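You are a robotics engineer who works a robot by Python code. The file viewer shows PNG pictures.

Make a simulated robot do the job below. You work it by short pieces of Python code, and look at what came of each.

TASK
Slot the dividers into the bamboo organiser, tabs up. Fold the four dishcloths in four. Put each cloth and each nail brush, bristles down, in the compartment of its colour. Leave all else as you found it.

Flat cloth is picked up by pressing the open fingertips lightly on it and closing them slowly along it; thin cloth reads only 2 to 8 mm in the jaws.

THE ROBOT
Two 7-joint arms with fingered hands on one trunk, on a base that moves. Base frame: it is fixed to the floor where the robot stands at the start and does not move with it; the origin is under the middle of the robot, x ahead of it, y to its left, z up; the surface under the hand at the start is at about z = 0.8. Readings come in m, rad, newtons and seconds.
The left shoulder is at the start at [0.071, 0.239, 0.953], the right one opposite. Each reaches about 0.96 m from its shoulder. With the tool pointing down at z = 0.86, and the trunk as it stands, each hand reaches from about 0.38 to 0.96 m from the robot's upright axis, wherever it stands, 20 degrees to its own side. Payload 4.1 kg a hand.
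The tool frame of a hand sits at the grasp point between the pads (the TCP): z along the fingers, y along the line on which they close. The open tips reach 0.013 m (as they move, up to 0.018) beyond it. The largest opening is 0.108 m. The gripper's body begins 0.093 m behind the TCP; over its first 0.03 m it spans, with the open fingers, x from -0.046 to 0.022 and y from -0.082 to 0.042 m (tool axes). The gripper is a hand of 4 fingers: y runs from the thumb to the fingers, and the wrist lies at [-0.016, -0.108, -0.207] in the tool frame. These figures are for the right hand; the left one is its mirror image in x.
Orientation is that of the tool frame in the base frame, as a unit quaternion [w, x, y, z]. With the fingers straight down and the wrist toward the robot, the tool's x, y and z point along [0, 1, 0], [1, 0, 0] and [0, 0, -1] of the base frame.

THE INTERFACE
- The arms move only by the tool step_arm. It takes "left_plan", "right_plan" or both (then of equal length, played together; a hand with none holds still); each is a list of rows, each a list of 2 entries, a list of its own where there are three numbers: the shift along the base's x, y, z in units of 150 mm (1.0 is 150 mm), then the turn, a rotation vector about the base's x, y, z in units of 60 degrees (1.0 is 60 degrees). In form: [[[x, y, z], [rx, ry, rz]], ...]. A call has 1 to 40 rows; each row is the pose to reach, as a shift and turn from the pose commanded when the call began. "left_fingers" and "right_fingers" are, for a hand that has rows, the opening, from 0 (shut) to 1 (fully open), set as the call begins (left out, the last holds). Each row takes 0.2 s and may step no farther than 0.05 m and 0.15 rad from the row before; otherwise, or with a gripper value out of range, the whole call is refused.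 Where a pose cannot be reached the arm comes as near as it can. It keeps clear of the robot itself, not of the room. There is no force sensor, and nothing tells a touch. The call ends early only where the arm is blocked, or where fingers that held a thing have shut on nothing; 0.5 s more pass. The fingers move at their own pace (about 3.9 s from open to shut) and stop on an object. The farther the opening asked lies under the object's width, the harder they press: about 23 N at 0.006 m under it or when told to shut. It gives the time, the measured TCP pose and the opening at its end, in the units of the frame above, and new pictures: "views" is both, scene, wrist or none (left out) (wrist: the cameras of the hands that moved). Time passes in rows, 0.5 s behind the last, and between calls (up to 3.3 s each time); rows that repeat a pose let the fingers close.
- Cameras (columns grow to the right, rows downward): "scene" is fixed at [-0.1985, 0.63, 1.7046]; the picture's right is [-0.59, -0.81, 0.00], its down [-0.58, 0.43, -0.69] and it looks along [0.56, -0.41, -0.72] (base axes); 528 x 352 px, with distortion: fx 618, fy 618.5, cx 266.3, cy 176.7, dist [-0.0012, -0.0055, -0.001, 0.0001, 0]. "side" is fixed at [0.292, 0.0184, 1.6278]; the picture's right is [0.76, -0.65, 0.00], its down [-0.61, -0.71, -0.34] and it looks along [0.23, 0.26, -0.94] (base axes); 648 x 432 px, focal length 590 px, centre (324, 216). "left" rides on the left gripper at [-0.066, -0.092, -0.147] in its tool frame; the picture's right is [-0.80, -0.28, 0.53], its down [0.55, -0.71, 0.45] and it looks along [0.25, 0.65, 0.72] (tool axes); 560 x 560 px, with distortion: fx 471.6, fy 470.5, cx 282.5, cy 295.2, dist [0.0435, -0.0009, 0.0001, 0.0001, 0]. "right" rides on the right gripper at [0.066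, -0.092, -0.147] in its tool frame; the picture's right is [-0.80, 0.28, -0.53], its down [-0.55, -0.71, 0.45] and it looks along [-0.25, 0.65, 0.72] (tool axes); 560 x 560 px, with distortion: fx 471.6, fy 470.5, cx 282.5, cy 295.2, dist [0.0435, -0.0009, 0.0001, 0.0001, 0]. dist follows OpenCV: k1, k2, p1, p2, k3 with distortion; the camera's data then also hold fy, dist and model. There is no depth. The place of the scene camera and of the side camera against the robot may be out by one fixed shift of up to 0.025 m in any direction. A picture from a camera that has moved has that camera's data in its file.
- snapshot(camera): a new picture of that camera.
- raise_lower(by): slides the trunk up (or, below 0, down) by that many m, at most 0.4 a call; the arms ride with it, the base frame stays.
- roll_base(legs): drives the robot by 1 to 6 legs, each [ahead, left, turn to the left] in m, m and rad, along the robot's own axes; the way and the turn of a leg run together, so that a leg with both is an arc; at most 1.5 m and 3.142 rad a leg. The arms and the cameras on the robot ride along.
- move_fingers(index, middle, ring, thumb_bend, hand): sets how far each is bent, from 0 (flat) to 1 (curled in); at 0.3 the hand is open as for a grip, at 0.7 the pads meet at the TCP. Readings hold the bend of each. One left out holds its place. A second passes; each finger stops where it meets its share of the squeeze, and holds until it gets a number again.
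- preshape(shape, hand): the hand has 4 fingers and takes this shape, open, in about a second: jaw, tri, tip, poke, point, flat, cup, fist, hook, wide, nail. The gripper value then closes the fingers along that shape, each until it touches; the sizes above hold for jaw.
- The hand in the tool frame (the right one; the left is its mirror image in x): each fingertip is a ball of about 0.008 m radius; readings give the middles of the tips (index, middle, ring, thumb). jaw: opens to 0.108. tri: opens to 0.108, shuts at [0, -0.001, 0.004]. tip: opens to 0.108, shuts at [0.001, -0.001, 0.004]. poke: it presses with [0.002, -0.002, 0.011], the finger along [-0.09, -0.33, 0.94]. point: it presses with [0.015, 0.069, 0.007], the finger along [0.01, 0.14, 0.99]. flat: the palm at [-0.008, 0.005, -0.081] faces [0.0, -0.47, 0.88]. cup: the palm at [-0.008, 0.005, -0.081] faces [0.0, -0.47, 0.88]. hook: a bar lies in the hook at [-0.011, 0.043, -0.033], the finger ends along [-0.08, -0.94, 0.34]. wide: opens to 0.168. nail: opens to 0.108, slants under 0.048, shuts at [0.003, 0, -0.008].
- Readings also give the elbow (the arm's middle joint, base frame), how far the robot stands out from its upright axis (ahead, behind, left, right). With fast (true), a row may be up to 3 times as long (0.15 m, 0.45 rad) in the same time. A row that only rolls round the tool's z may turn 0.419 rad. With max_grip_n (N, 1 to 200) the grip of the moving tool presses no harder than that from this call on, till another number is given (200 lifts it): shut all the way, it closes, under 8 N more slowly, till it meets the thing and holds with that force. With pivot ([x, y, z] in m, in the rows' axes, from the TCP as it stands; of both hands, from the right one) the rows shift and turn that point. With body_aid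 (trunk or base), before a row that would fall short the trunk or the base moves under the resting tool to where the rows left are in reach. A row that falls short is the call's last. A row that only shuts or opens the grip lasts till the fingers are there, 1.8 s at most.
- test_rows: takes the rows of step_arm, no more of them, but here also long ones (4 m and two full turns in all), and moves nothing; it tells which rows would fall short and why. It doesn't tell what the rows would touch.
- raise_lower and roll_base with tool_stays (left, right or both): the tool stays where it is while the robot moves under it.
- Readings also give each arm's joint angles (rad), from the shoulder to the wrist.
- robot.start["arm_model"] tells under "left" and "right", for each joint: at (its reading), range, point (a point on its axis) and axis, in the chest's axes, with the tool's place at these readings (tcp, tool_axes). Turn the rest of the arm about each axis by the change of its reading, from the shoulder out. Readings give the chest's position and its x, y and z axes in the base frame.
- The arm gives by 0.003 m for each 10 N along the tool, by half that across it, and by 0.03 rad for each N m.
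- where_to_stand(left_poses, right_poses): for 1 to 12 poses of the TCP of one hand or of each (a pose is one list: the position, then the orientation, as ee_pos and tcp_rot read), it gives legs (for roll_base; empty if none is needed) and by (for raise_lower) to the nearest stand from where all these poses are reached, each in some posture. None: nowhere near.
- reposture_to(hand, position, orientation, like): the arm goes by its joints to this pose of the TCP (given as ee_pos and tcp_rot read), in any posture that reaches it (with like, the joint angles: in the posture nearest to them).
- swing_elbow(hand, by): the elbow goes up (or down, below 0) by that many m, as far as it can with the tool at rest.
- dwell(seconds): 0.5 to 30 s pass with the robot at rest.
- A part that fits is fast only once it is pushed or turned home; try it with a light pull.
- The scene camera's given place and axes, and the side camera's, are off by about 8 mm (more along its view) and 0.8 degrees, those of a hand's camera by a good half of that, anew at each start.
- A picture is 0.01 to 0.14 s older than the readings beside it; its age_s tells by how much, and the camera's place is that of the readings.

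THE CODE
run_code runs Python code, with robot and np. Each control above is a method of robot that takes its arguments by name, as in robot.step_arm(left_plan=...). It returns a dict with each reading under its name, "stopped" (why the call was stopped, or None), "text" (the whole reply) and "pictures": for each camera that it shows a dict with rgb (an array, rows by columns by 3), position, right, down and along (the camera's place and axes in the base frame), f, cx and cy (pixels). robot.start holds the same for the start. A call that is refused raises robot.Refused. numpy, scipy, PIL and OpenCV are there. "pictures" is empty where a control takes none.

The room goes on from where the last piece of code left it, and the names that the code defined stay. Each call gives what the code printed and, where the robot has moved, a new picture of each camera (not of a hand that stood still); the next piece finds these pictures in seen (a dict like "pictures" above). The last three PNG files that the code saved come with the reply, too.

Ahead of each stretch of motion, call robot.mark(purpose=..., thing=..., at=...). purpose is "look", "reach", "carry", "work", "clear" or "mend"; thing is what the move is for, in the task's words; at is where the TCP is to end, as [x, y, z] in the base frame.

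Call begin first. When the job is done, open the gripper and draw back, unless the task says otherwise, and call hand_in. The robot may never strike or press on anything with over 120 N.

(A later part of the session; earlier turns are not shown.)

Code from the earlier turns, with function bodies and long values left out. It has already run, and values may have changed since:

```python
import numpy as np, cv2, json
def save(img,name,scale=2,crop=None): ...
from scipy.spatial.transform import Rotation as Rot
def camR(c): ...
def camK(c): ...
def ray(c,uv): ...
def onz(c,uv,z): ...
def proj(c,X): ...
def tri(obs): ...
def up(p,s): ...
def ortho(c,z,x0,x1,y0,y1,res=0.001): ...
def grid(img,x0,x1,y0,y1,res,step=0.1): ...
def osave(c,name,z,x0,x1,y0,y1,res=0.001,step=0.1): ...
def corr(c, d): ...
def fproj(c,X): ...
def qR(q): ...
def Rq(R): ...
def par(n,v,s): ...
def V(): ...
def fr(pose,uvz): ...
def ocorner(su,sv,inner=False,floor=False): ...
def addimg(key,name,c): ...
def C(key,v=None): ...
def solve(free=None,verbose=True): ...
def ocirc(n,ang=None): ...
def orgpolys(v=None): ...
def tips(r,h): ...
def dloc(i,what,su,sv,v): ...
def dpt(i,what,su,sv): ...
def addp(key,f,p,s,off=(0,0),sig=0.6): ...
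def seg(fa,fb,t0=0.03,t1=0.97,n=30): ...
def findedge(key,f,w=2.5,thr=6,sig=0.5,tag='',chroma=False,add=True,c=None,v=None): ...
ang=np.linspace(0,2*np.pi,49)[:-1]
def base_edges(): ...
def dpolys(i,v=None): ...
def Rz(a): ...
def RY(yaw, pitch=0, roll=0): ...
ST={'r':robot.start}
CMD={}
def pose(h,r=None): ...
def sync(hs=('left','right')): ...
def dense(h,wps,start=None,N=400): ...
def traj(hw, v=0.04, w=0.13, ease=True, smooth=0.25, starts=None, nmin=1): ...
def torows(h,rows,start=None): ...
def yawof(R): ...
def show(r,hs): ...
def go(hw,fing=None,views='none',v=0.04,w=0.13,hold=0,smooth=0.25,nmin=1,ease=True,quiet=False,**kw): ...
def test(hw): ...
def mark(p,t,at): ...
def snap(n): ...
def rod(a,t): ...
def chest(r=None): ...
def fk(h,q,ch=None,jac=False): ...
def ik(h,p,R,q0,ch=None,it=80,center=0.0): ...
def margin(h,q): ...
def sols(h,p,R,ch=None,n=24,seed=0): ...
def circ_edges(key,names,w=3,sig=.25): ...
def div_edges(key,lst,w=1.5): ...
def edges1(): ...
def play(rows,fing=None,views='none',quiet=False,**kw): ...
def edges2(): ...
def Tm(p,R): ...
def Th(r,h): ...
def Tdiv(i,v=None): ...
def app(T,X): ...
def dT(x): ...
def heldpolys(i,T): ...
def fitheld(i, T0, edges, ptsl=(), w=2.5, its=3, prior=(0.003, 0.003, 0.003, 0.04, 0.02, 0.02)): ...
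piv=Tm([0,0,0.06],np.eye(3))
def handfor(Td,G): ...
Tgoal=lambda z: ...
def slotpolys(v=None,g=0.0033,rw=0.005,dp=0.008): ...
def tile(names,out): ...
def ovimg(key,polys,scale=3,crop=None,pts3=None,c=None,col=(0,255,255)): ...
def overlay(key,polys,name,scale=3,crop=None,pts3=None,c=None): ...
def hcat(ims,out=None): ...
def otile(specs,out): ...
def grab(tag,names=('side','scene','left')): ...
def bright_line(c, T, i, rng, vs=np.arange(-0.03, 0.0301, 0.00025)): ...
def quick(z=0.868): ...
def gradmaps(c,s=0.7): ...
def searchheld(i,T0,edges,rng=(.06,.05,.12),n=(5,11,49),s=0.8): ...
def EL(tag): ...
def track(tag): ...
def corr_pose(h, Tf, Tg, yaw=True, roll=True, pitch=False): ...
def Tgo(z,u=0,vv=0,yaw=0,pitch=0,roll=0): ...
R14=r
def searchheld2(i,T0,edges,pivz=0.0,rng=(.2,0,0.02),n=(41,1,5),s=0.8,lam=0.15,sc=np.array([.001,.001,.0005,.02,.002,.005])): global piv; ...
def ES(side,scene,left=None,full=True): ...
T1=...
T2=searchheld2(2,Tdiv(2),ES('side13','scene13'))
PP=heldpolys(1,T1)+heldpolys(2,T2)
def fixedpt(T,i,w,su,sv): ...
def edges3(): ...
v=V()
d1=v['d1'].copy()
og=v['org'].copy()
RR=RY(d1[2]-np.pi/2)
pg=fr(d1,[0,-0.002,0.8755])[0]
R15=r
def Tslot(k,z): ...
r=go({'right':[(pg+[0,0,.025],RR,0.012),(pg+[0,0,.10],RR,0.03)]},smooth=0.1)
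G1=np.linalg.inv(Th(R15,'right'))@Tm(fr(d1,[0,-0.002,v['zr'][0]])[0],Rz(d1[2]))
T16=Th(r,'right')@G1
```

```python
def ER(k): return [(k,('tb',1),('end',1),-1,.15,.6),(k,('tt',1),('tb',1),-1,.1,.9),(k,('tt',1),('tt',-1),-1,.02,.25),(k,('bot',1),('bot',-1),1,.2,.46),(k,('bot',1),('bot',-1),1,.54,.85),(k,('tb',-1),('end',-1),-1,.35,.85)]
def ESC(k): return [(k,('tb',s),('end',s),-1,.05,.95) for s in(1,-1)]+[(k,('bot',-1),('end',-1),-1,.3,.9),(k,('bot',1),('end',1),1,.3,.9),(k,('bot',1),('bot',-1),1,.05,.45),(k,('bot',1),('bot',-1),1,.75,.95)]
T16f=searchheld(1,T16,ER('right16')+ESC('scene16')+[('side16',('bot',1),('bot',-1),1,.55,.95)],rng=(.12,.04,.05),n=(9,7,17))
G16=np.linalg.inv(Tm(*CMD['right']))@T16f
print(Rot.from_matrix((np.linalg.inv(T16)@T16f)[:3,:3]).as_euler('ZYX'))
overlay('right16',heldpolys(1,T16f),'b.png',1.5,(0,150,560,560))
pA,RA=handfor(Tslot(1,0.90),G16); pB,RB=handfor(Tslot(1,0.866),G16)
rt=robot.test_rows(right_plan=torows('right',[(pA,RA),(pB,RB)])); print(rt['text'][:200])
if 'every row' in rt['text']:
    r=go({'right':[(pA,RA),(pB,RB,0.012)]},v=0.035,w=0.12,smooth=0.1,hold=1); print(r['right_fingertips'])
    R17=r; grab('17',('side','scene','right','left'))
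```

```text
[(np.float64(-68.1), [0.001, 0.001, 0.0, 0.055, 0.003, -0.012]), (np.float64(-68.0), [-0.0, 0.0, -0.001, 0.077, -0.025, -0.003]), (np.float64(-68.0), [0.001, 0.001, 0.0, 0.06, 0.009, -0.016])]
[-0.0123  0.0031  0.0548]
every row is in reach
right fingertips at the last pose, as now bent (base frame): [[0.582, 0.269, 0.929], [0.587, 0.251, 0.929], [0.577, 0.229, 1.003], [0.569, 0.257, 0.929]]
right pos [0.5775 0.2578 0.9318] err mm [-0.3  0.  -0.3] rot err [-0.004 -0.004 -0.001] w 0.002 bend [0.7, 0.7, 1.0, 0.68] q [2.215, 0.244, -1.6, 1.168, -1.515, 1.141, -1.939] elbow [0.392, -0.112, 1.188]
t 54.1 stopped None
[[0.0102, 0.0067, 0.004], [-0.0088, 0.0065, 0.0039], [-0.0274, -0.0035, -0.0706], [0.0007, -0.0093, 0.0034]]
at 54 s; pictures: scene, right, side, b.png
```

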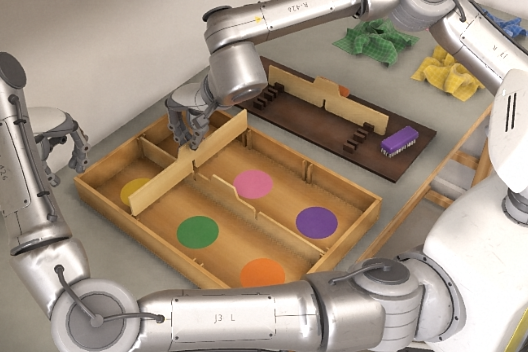

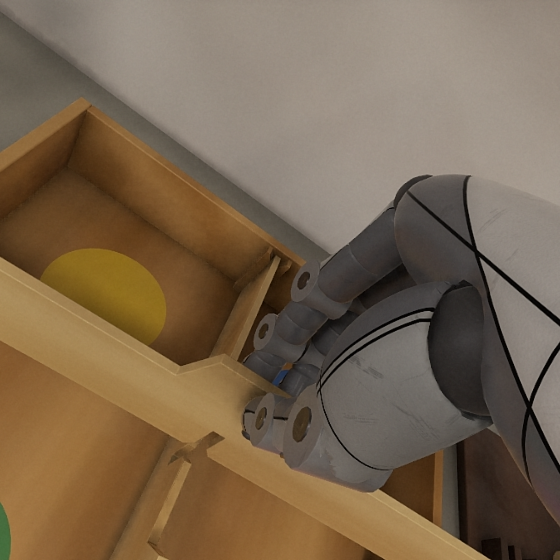

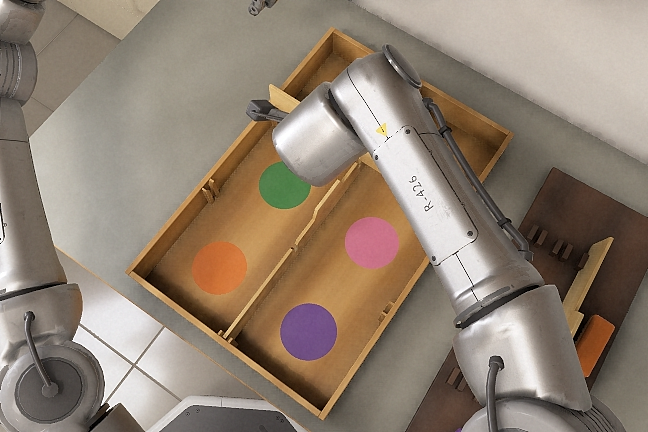

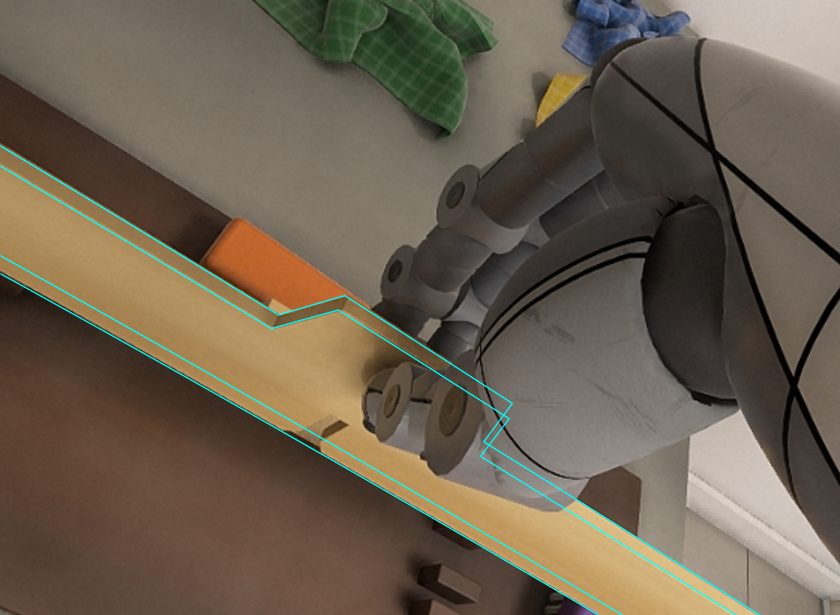

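```python
T17=Tm(*CMD['right'])@G16
PP=heldpolys(1,T17)
otile([('left17',PP,2.5,(200,0,560,400)),('side17',PP,8,(245,70,315,150))],'a.png')
overlay('scene17',PP,'b.png',7,(110,90,270,235))
overlay('right17',PP,'c.png',2,(0,150,560,560))
```

```text
at 54 s; pictures: a.png, b.png, c.png
```

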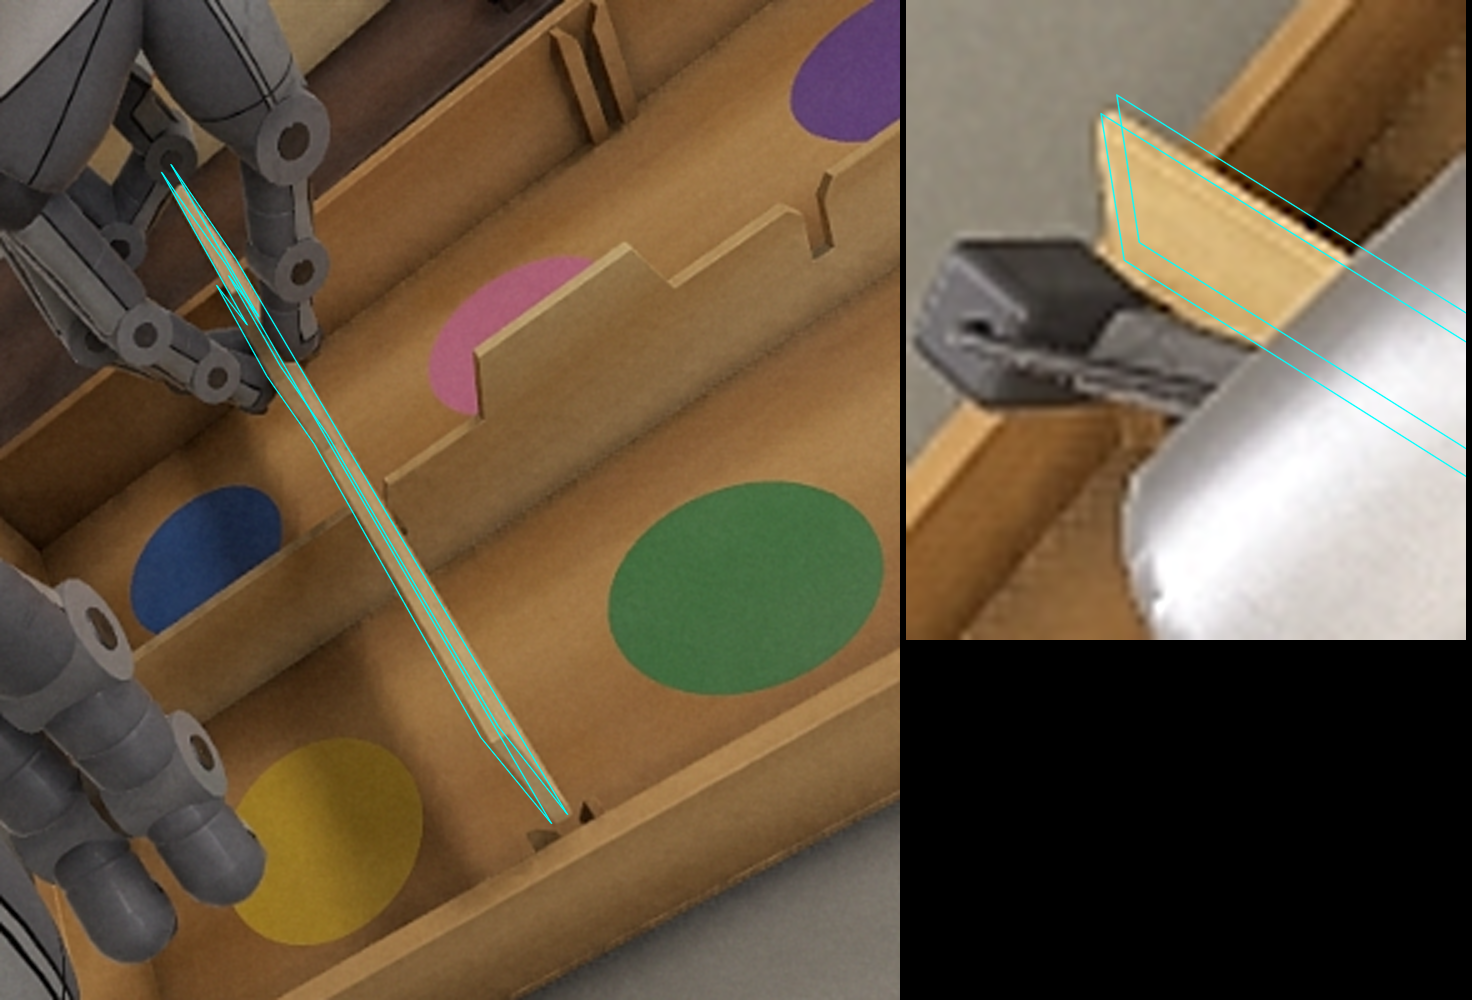

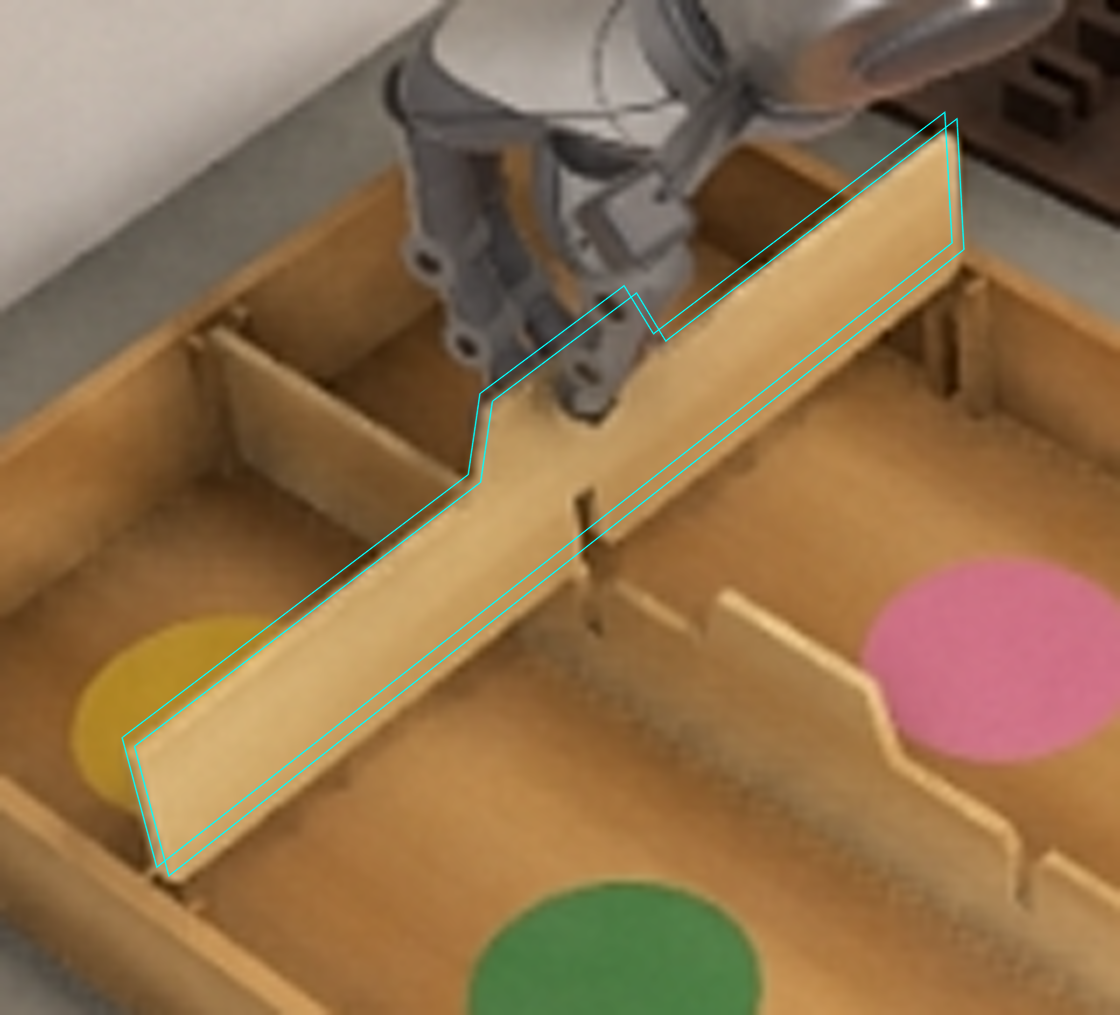

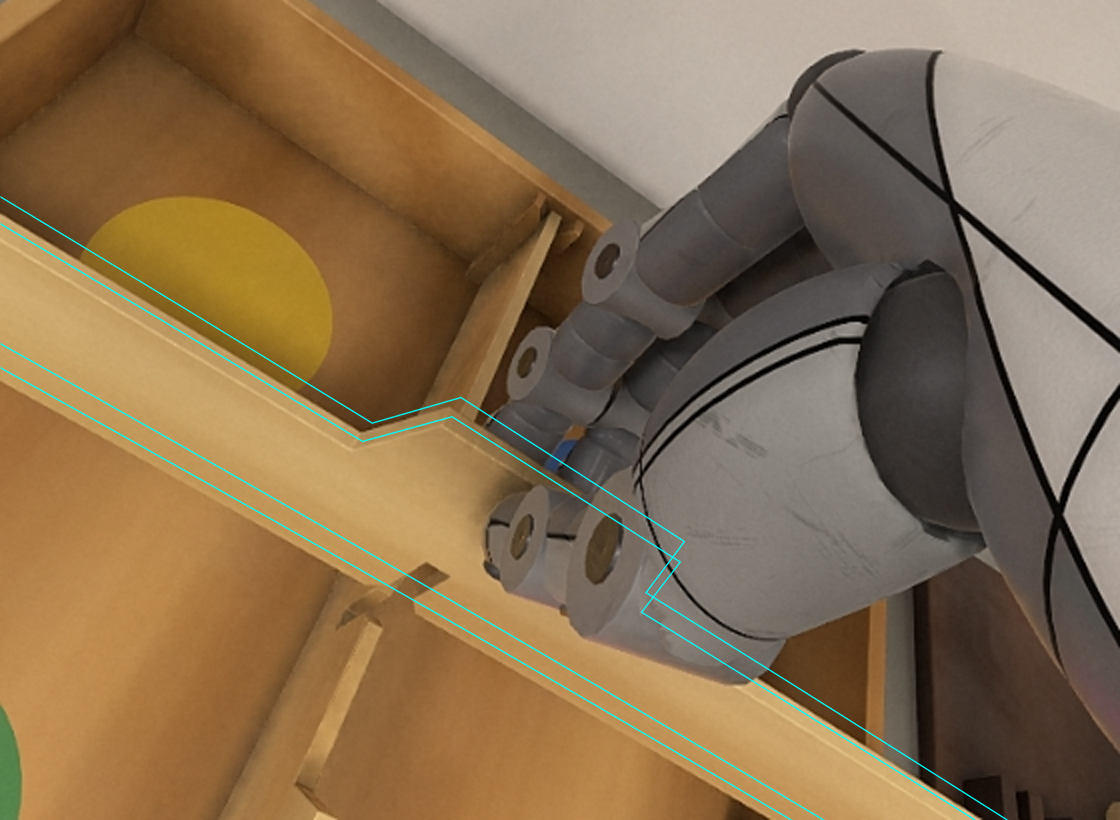

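```python
def ELF(k): return [(k,('tb',1),('end',1),sv,.1,.95) for sv in (1,-1)]+[(k,('bot',1),('end',1),sv,.1,.9) for sv in (1,-1)]+[(k,('tt',1),('tt',-1),1,.05,.9)]
def ESC2(k): return [(k,('tb',s),('end',s),-1,.05,.95) for s in(1,-1)]+[(k,('bot',-1),('end',-1),1,.3,.9),(k,('bot',1),('end',1),-1,.3,.9),(k,('bot',1),('bot',-1),1,.05,.45),(k,('bot',1),('bot',-1),1,.55,.95)]
def trackS(i,tag,Tguess,k,edges,rng=(.08,.03,.04),n=(9,7,13)):
    Tf=searchheld(i,Tguess,edges,rng=rng,n=n)
    rel=np.linalg.inv(Tslot(k,0))@Tf; print('rel',rel[:3,3],Rot.from_matrix(rel[:3,:3]).as_euler('ZYX'),'ends',app(rel,[[.156,0,0],[-.156,0,0]]))
    g=np.linalg.inv(Th(ST['r'],'right'))@Tf; print('tab top in hand',app(g,[0,0,.0732]))
    return Tf
T17f=trackS(1,'17',Tm([0,0,-.006],np.eye(3))@T17,1,ER('right17')+ESC2('scene17')+ELF('left17')+[('side17',('tb',1),('end',1),-1,.8,.98)])
PP=heldpolys(1,T17f)
otile([('left17',PP,2,(200,0,560,400)),('scene17',PP,5,(110,90,270,235))],'a.png')
overlay('right17',PP,'c.png',2,(0,150,560,560))
```

```text
[(np.float64(-90.6), [0.0, -0.0, 0.0, 0.006, -0.018, 0.006]), (np.float64(-90.6), [-0.0, -0.0, 0.0, 0.007, -0.021, 0.006]), (np.float64(-90.6), [-0.0, -0.0, 0.0, 0.008, -0.021, 0.007])]
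rel [0.0012 0.0002 0.8605] [ 0.0057 -0.0181  0.0059] ends [[ 0.1571  0.0011  0.8633]
 [-0.1548 -0.0007  0.8576]]
tab top in hand [[ 0.0009 -0.0004 -0.0019]]
at 54 s; pictures: a.png, c.png
```

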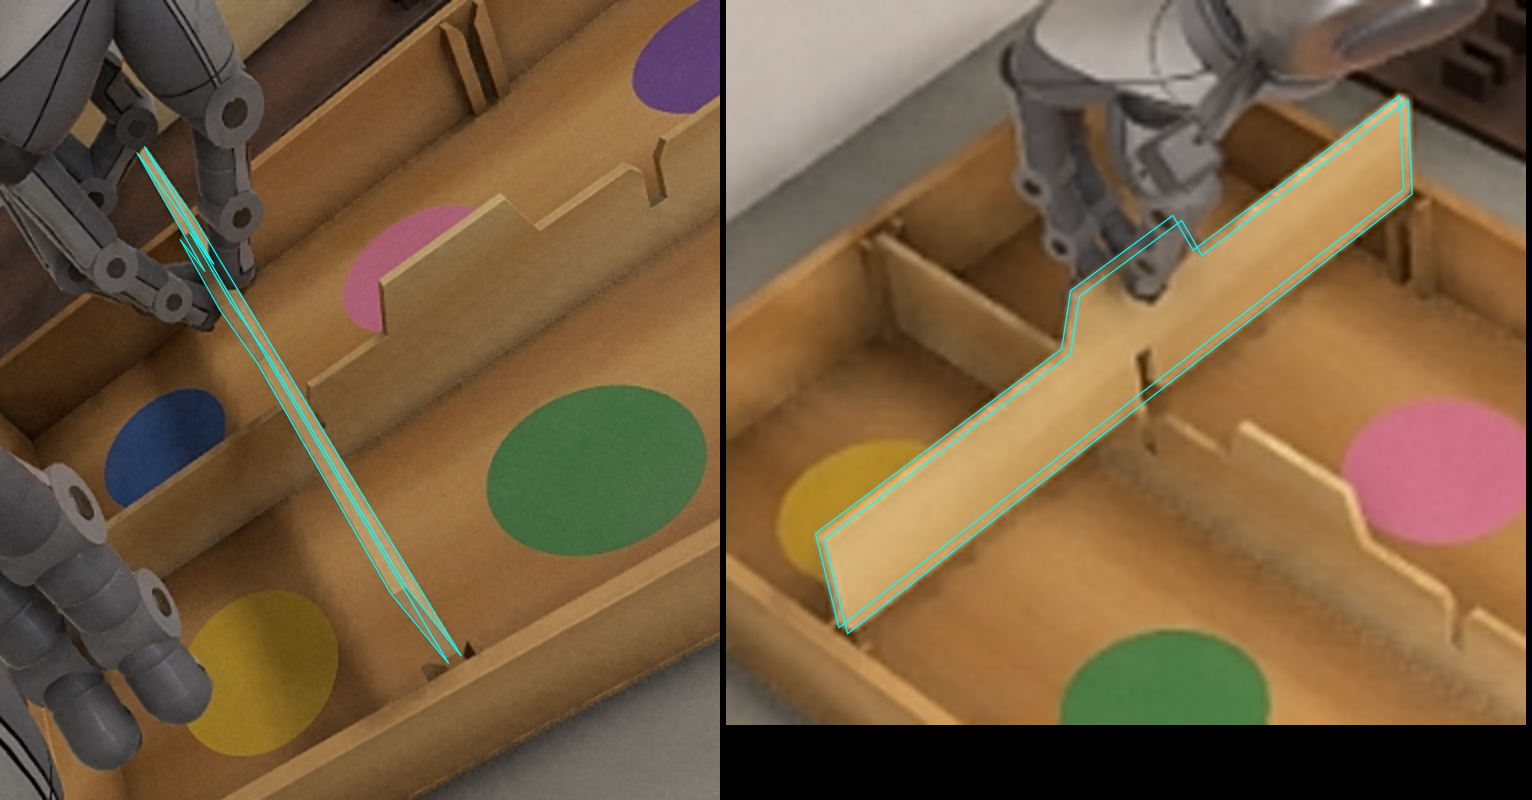

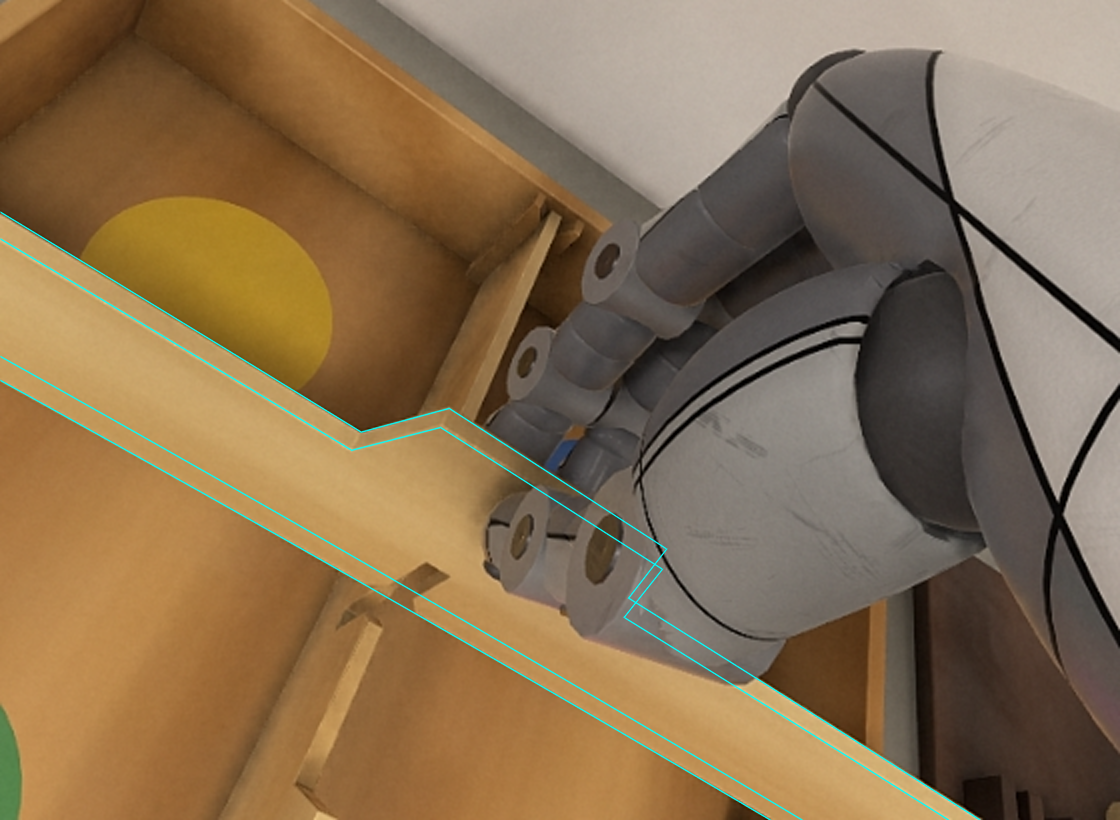

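```python
G17=np.linalg.inv(Tm(*CMD['right']))@T17f
def Tso(k,z,u=0,vv=0,yaw=0,pitch=0,roll=0): return Tslot(k,z)@Tm([u,vv,0],Rot.from_euler('ZYX',[yaw,pitch,roll]).as_matrix())
pA,RA=handfor(Tso(1,0.858,0.0002,0,0.002,-0.008,0.003),G17); pB,RB=handfor(Tso(1,0.834,0,0,0.001,-0.005,0),G17)
r=go({'right':[(pA,RA,0.003),(pB,RB,0.007)]},w=0.02,smooth=0.05); print(r['right_fingertips'])
R18=r; grab('18',('side','scene','right','left'))
T18=Tm(*CMD['right'])@G17
PP=heldpolys(1,T18)
otile([('left18',PP,2,(200,0,560,400)),('scene18',PP,5,(110,90,270,235))],'a.png')
overlay('right18',PP,'c.png',2,(0,150,560,560))
```

```text
right pos [0.5775 0.2575 0.9053] err mm [-0.1 -0.  -0.3] rot err [0.002 0.001 0.006] w 0.002 bend [0.7, 0.7, 1.0, 0.69] q [2.206, 0.229, -1.644, 1.199, -1.536, 1.101, -1.888] elbow [0.394, -0.107, 1.183]
t 55.8 stopped None
[[0.0102, 0.0067, 0.004], [-0.0088, 0.0065, 0.0039], [-0.0274, -0.0035, -0.0706], [0.0007, -0.0093, 0.0034]]
at 56 s; pictures: scene, right, side, a.png, c.png
```

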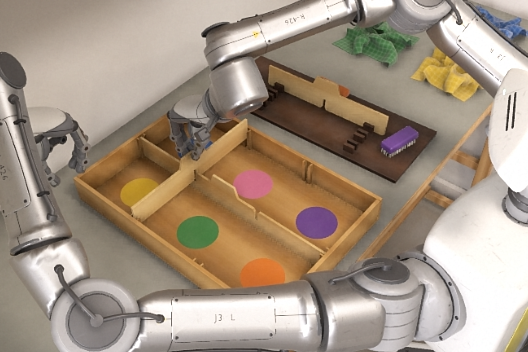

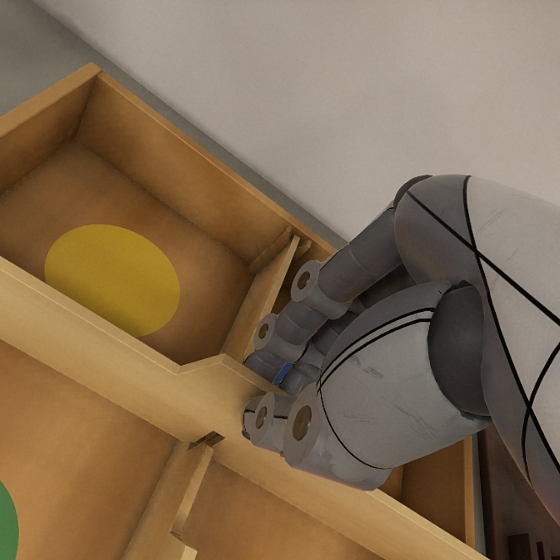

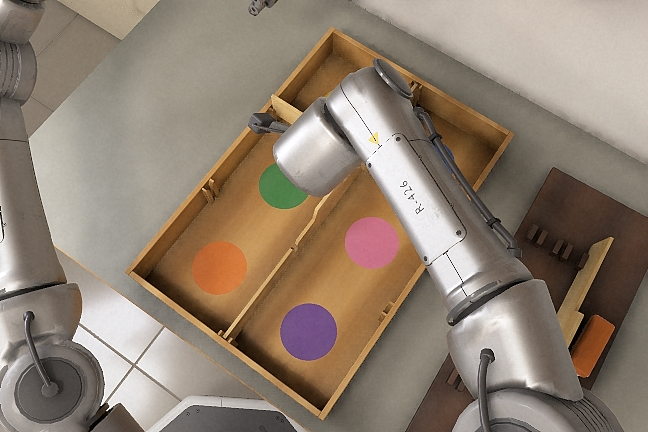

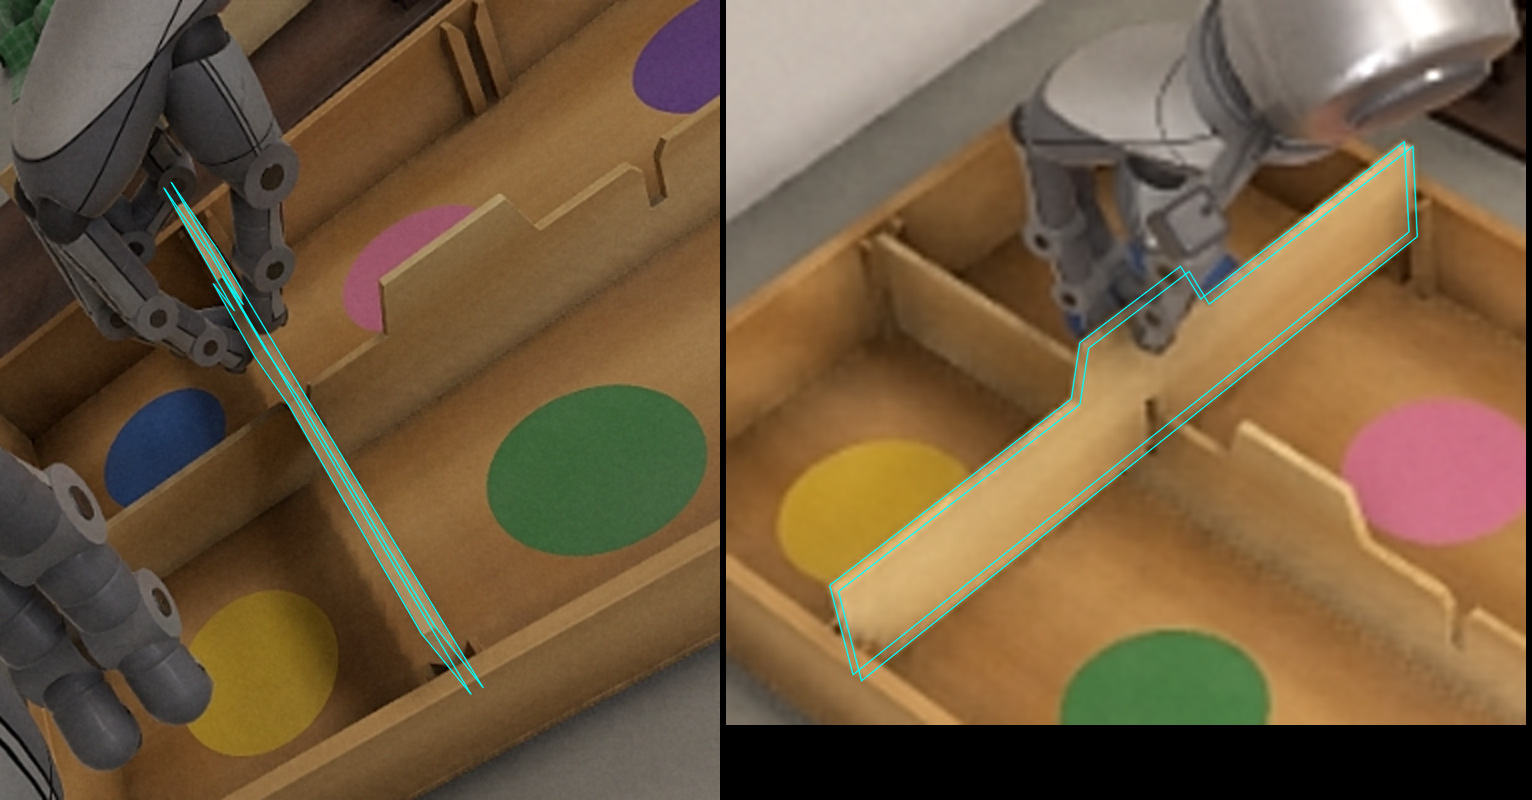

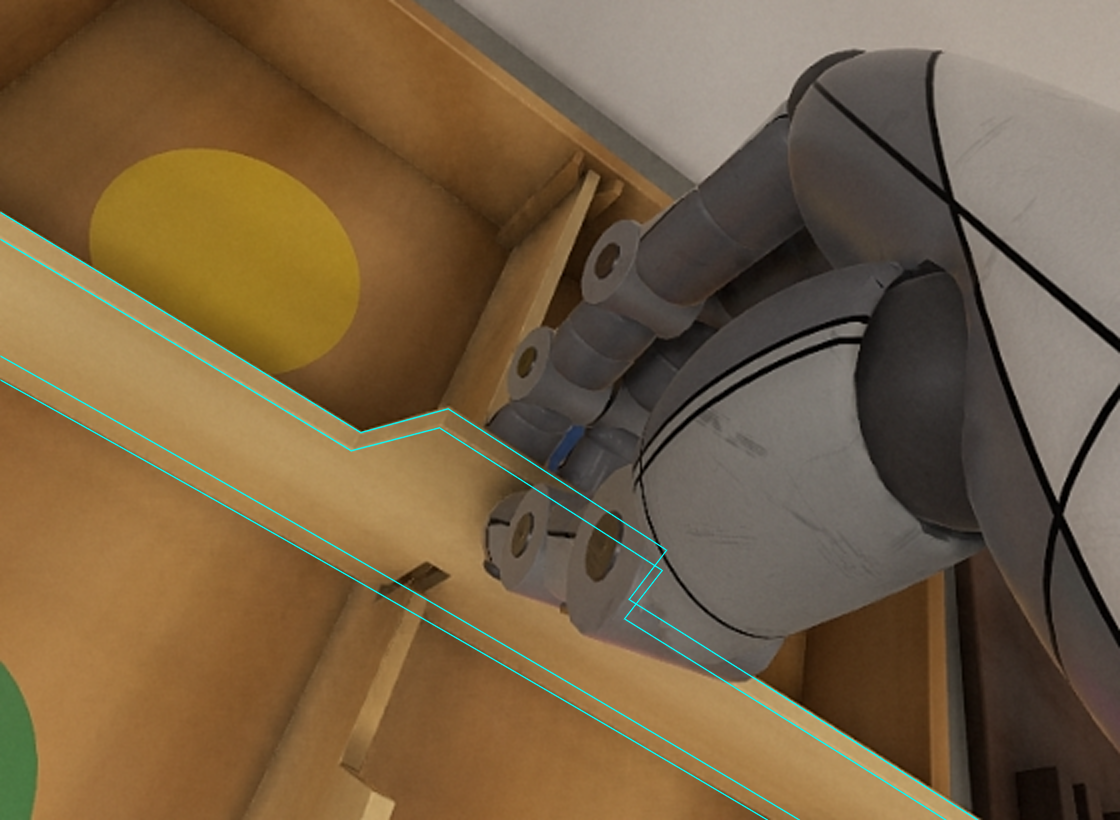

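```python
pA,RA=handfor(Tso(1,0.812),G17); pB,RB=handfor(Tso(1,0.8025),G17)
r=go({'right':[(pA,RA,0.01),(pB,RB,0.004)]},w=0.02,smooth=0.05); print(r['right_fingertips'])
R19=r; grab('19',('side','scene','right','left'))
PP=heldpolys(1,Tslot(1,0.8048))
otile([('left19',PP,2,(200,0,560,400)),('scene19',PP,5,(110,90,270,235))],'a.png')
overlay('right19',PP,'c.png',2,(0,150,560,560))
```

```text
right pos [0.5776 0.2578 0.8755] err mm [ 0.1 -0.1  1.4] rot err [ 0. -0. -0.] w 0.0027 bend [0.7, 0.7, 1.0, 0.68] q [2.182, 0.202, -1.67, 1.216, -1.573, 1.079, -1.836] elbow [0.399, -0.101, 1.171]
t 57.7 stopped None
[[0.0102, 0.0067, 0.004], [-0.0088, 0.0065, 0.0039], [-0.0274, -0.0035, -0.0706], [0.0001, -0.0093, 0.0028]]
at 58 s; pictures: scene, right, side, a.png, c.png
```

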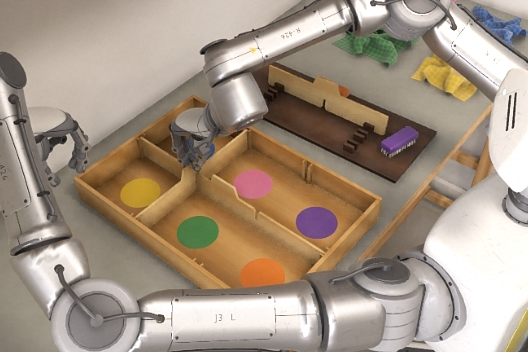

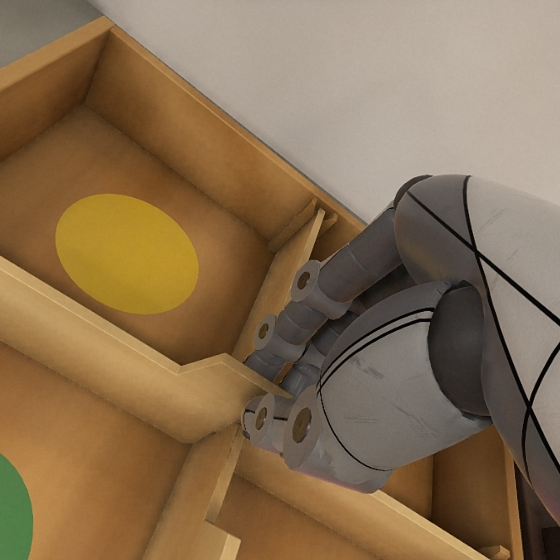

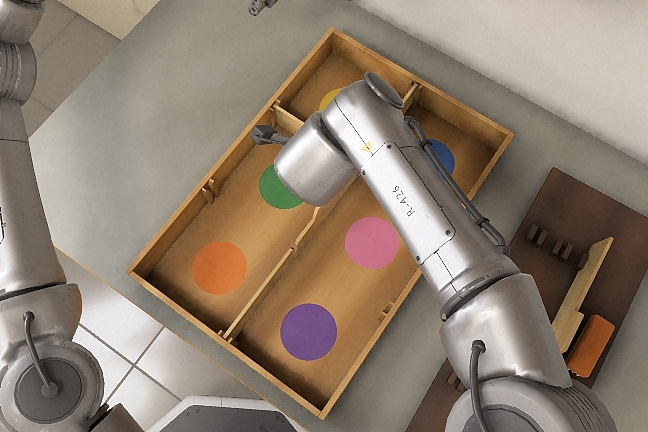

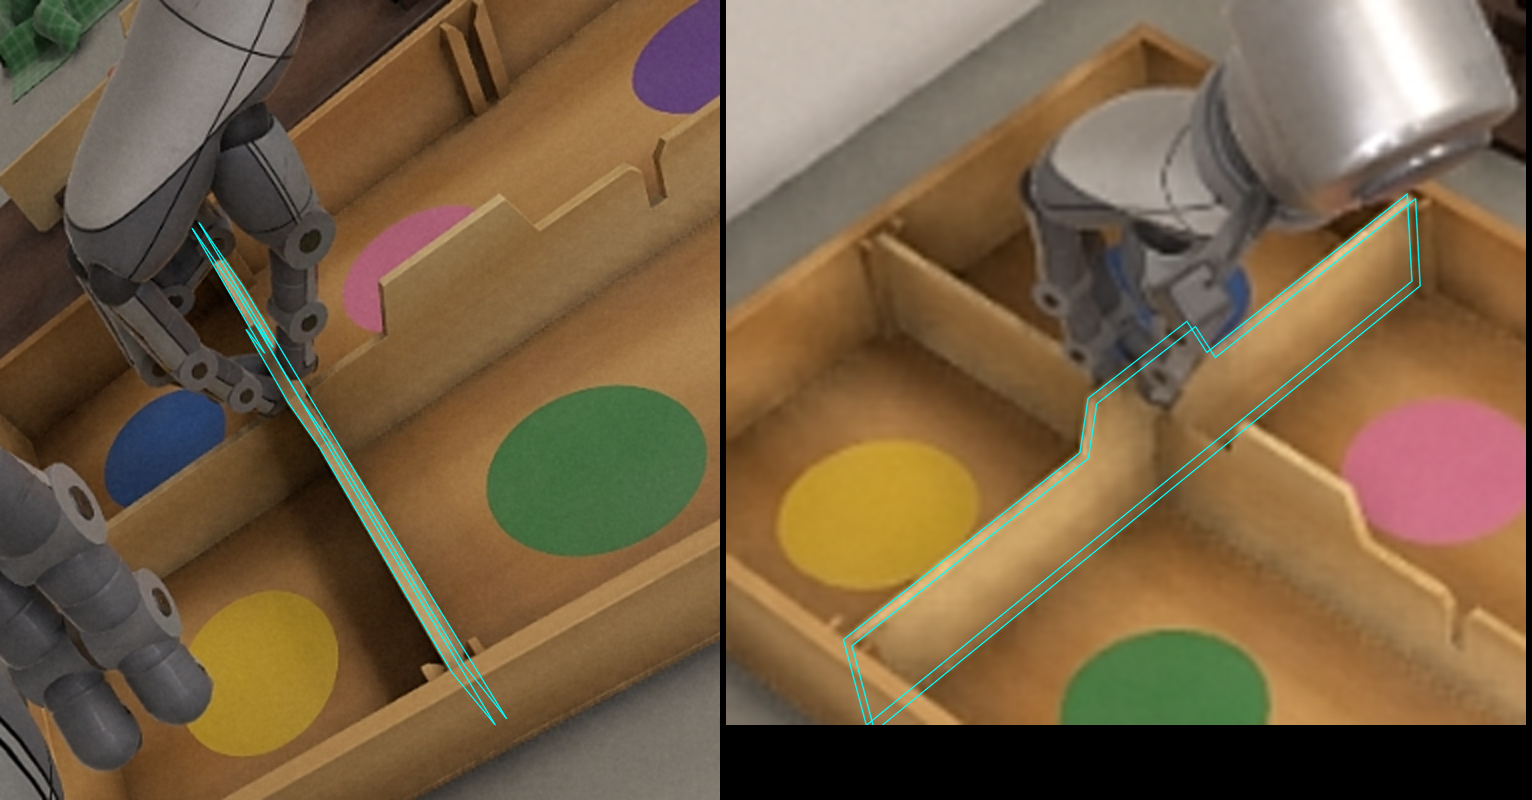

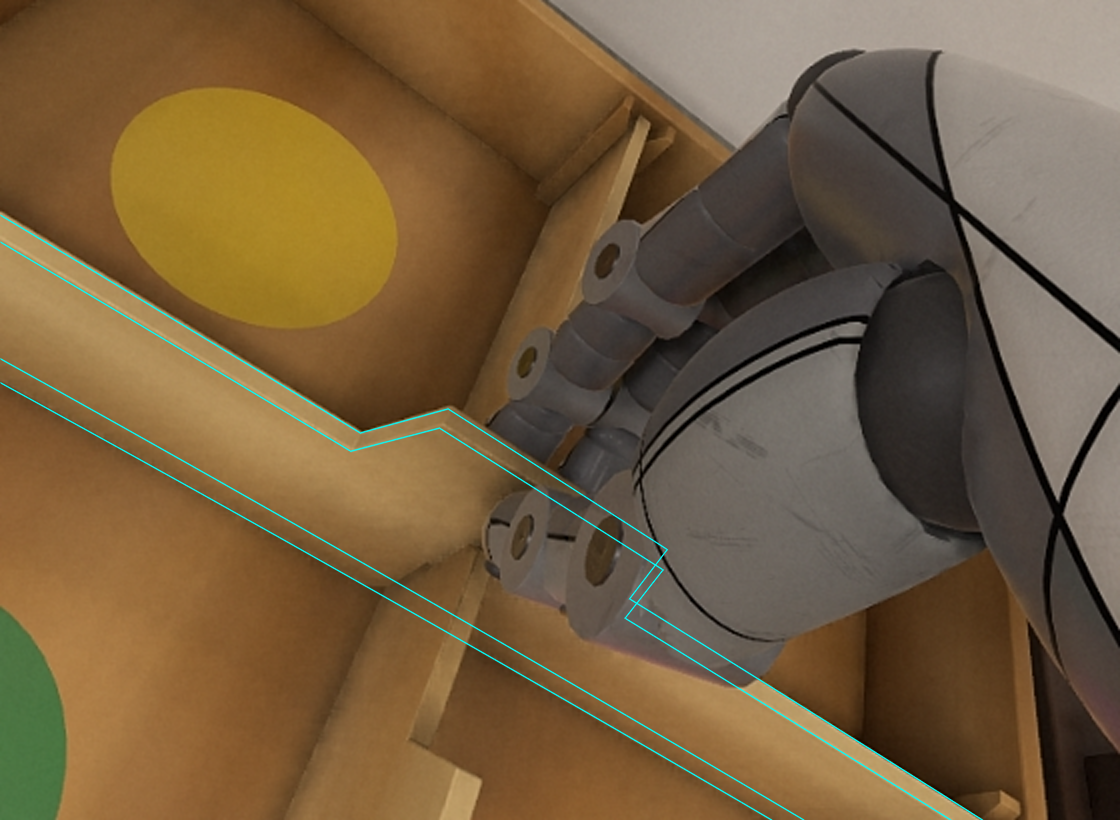

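```python
T2=searchheld2(2,Tdiv(2),ESC('scene17')+[('scene17',('bot',1),('bot',-1),1,.3,.7),('side17',('tb',1),('end',1),-1,.3,.95),('side17',('tb',1),('end',1),1,.3,.95),('side17',('bot',1),('bot',-1),1,.03,.15),('side16',('tb',-1),('end',-1),-1,.05,.8)])
rel=np.linalg.inv(Tdiv(2))@T2; print(rel[:3,3],Rot.from_matrix(rel[:3,:3]).as_euler('ZYX'), 'tab',app(T2,[0,0,.061]))
d2=V()['d2'].copy(); RR=RY(d2[2]-np.pi/2)
off=app(rel,[0,0,.061])[0,1]
pg=fr(d2,[0,off*0.6,0.8725])[0]
p,R=CMD['right']
mark('clear','first short divider',p+[0,0,.06])
r=play({'right':[(p+[0,0,0.001],R)]*4},fing={'right':0.22})
mark('reach','second short divider',pg)
r=go({'right':[(p+[0,0,.06],R,0.025),([pg[0],pg[1],0.945],RR),([pg[0],pg[1],0.91],RR,0.025)]},smooth=0.12)
R20=r; grab('20',('side','scene','right'))
overlay('right20',heldpolys(2,T2),'c.png',2,(0,150,560,560))
```

```text
[(np.float64(-55.3), [0.001, -0.001, 0.0, 0.057, -0.007, -0.004]), (np.float64(-55.0), [0.001, -0.0, -0.0, 0.08, 0.005, -0.01]), (np.float64(-54.7), [0.0, 0.0, -0.0, 0.089, -0.003, -0.001])]
[ 0.0008 -0.0009  0.0001] [-0.0037 -0.007   0.0569] tab [[ 0.6103 -0.1053  0.8702]]
right pos [0.5774 0.2573 0.8752] err mm [-0.1 -0.6  0.1] rot err [ 0. -0. -0.] w 0.0246 bend [0.61, 0.61, 0.97, 0.6] q [2.183, 0.206, -1.67, 1.22, -1.574, 1.077, -1.834] elbow [0.399, -0.101, 1.172]
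t 59.0 stopped None
right pos [ 0.6094 -0.1042  0.9102] err mm [-0.  -0.5  0.2] rot err [-0.004 -0.003 -0.003] w 0.0261 bend [0.61, 0.61, 0.95, 0.6] q [2.22, 0.668, -1.99, 1.436, -1.295, 1.674, -0.913] elbow [0.388, -0.272, 1.222]
t 62.9 stopped None
at 63 s; pictures: scene, right, side, c.png
```

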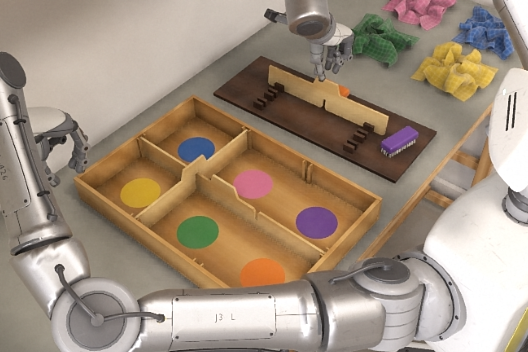

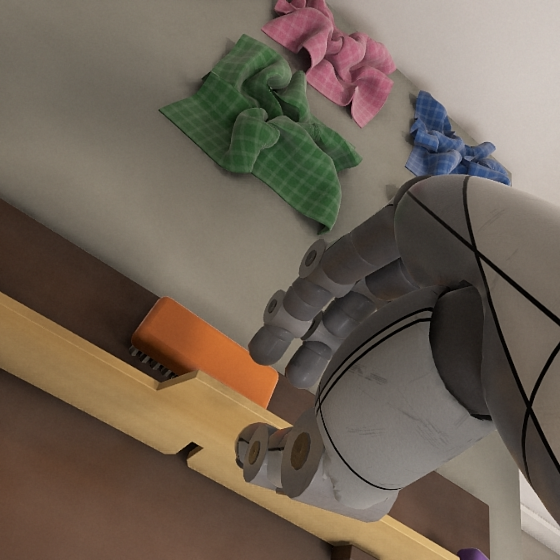

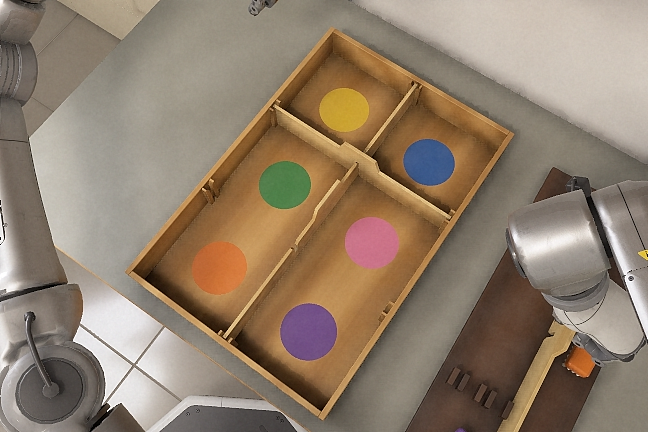

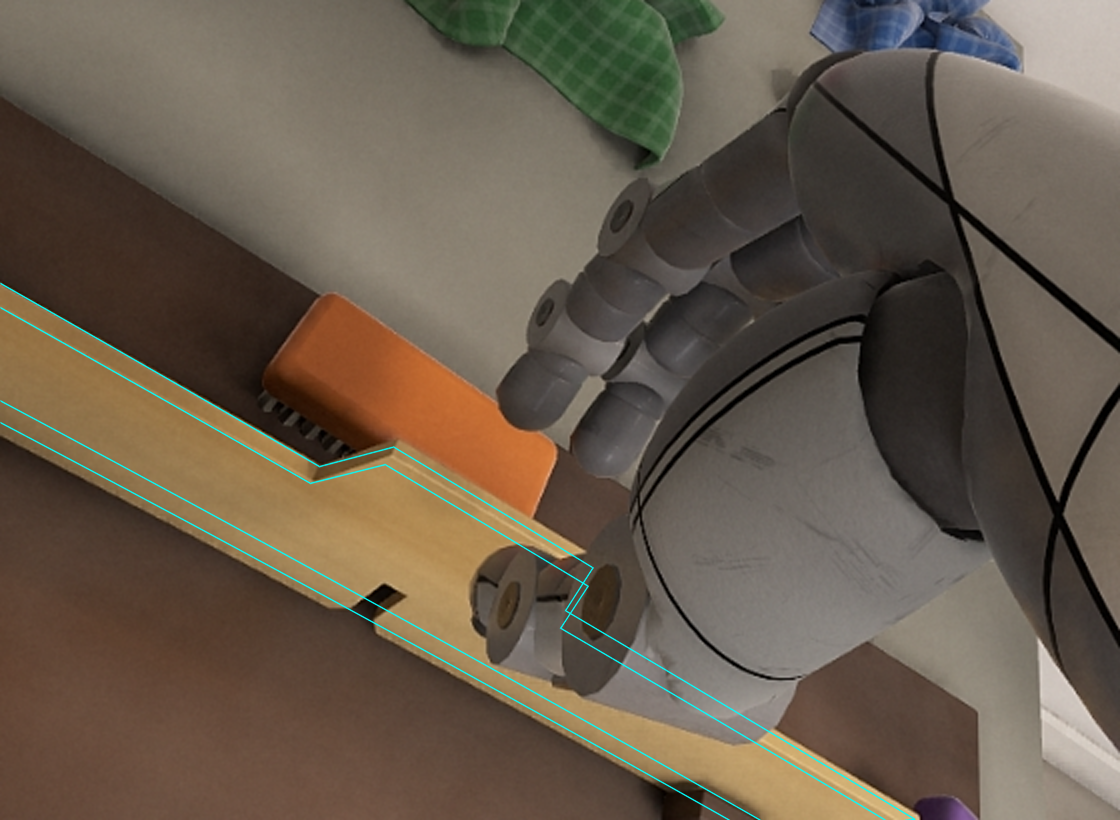

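```python
pg=fr(d2,[0,-0.003,0.872])[0]
r=go({'right':[(pg,RR,0.015)]},smooth=0.1)
r=play({'right':[CMD['right']]*3},fing={'right':0.0},max_grip_n=11); print(r['right_fingertips'])
G2=np.linalg.inv(Tm(*CMD['right']))@Tm(fr(d2,[0,-0.003,V()['zr'][0]])[0],Rz(d2[2]))@piv@dT(np.array([0,0.001,0,0.055,0,-0.008]))@np.linalg.inv(piv)
pA,RA=handfor(Tslot(-1,0.905),G2); pB,RB=handfor(Tslot(-1,0.868),G2)
mark('carry','second short divider',handfor(Tslot(-1,0.805),G2)[0])
r=go({'right':[(pg+[0,0,.025],RR,0.012),(pg+[0,0,.095],RR,0.03)]},smooth=0.1,views='wrist'); print(r['right_fingertips'])
addimg('right21','right',r['pictures']['right']); overlay('right21',heldpolys(2,Tm(*CMD['right'])@G2),'c.png',2,(0,150,560,560))
```

```text
right pos [ 0.6092 -0.1045  0.8725] err mm [-0.3 -0.4  0.5] rot err [-0.004 -0.003 -0.001] w 0.0261 bend [0.61, 0.61, 0.95, 0.6] q [2.182, 0.648, -2.014, 1.471, -1.312, 1.616, -0.857] elbow [0.399, -0.269, 1.208]
t 64.2 stopped None
right pos [ 0.6093 -0.1046  0.8726] err mm [-0.2 -0.5  0.6] rot err [-0.004 -0.003 -0.001] w 0.0 bend [0.7, 0.71, 1.0, 0.68] q [2.182, 0.648, -2.014, 1.471, -1.312, 1.616, -0.857] elbow [0.398, -0.269, 1.208]
t 66.7 stopped None
[[0.0102, 0.0054, 0.0048], [-0.0098, 0.0056, 0.0042], [-0.0274, -0.0056, -0.0699], [0.001, -0.0116, 0.003]]
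right pos [ 0.6095 -0.1044  0.9677] err mm [-0.  -0.3  0.7] rot err [-0.004 -0.003 -0.001] w 0.0 bend [0.7, 0.71, 1.0, 0.69] q [2.283, 0.688, -1.967, 1.365, -1.272, 1.756, -1.007] elbow [0.371, -0.274, 1.242]
t 68.4 stopped None
[[0.0102, 0.0054, 0.0048], [-0.0098, 0.0056, 0.0042], [-0.0269, -0.004, -0.0712], [0.001, -0.0116, 0.003]]
at 68 s; pictures: scene, right, side, c.png
```

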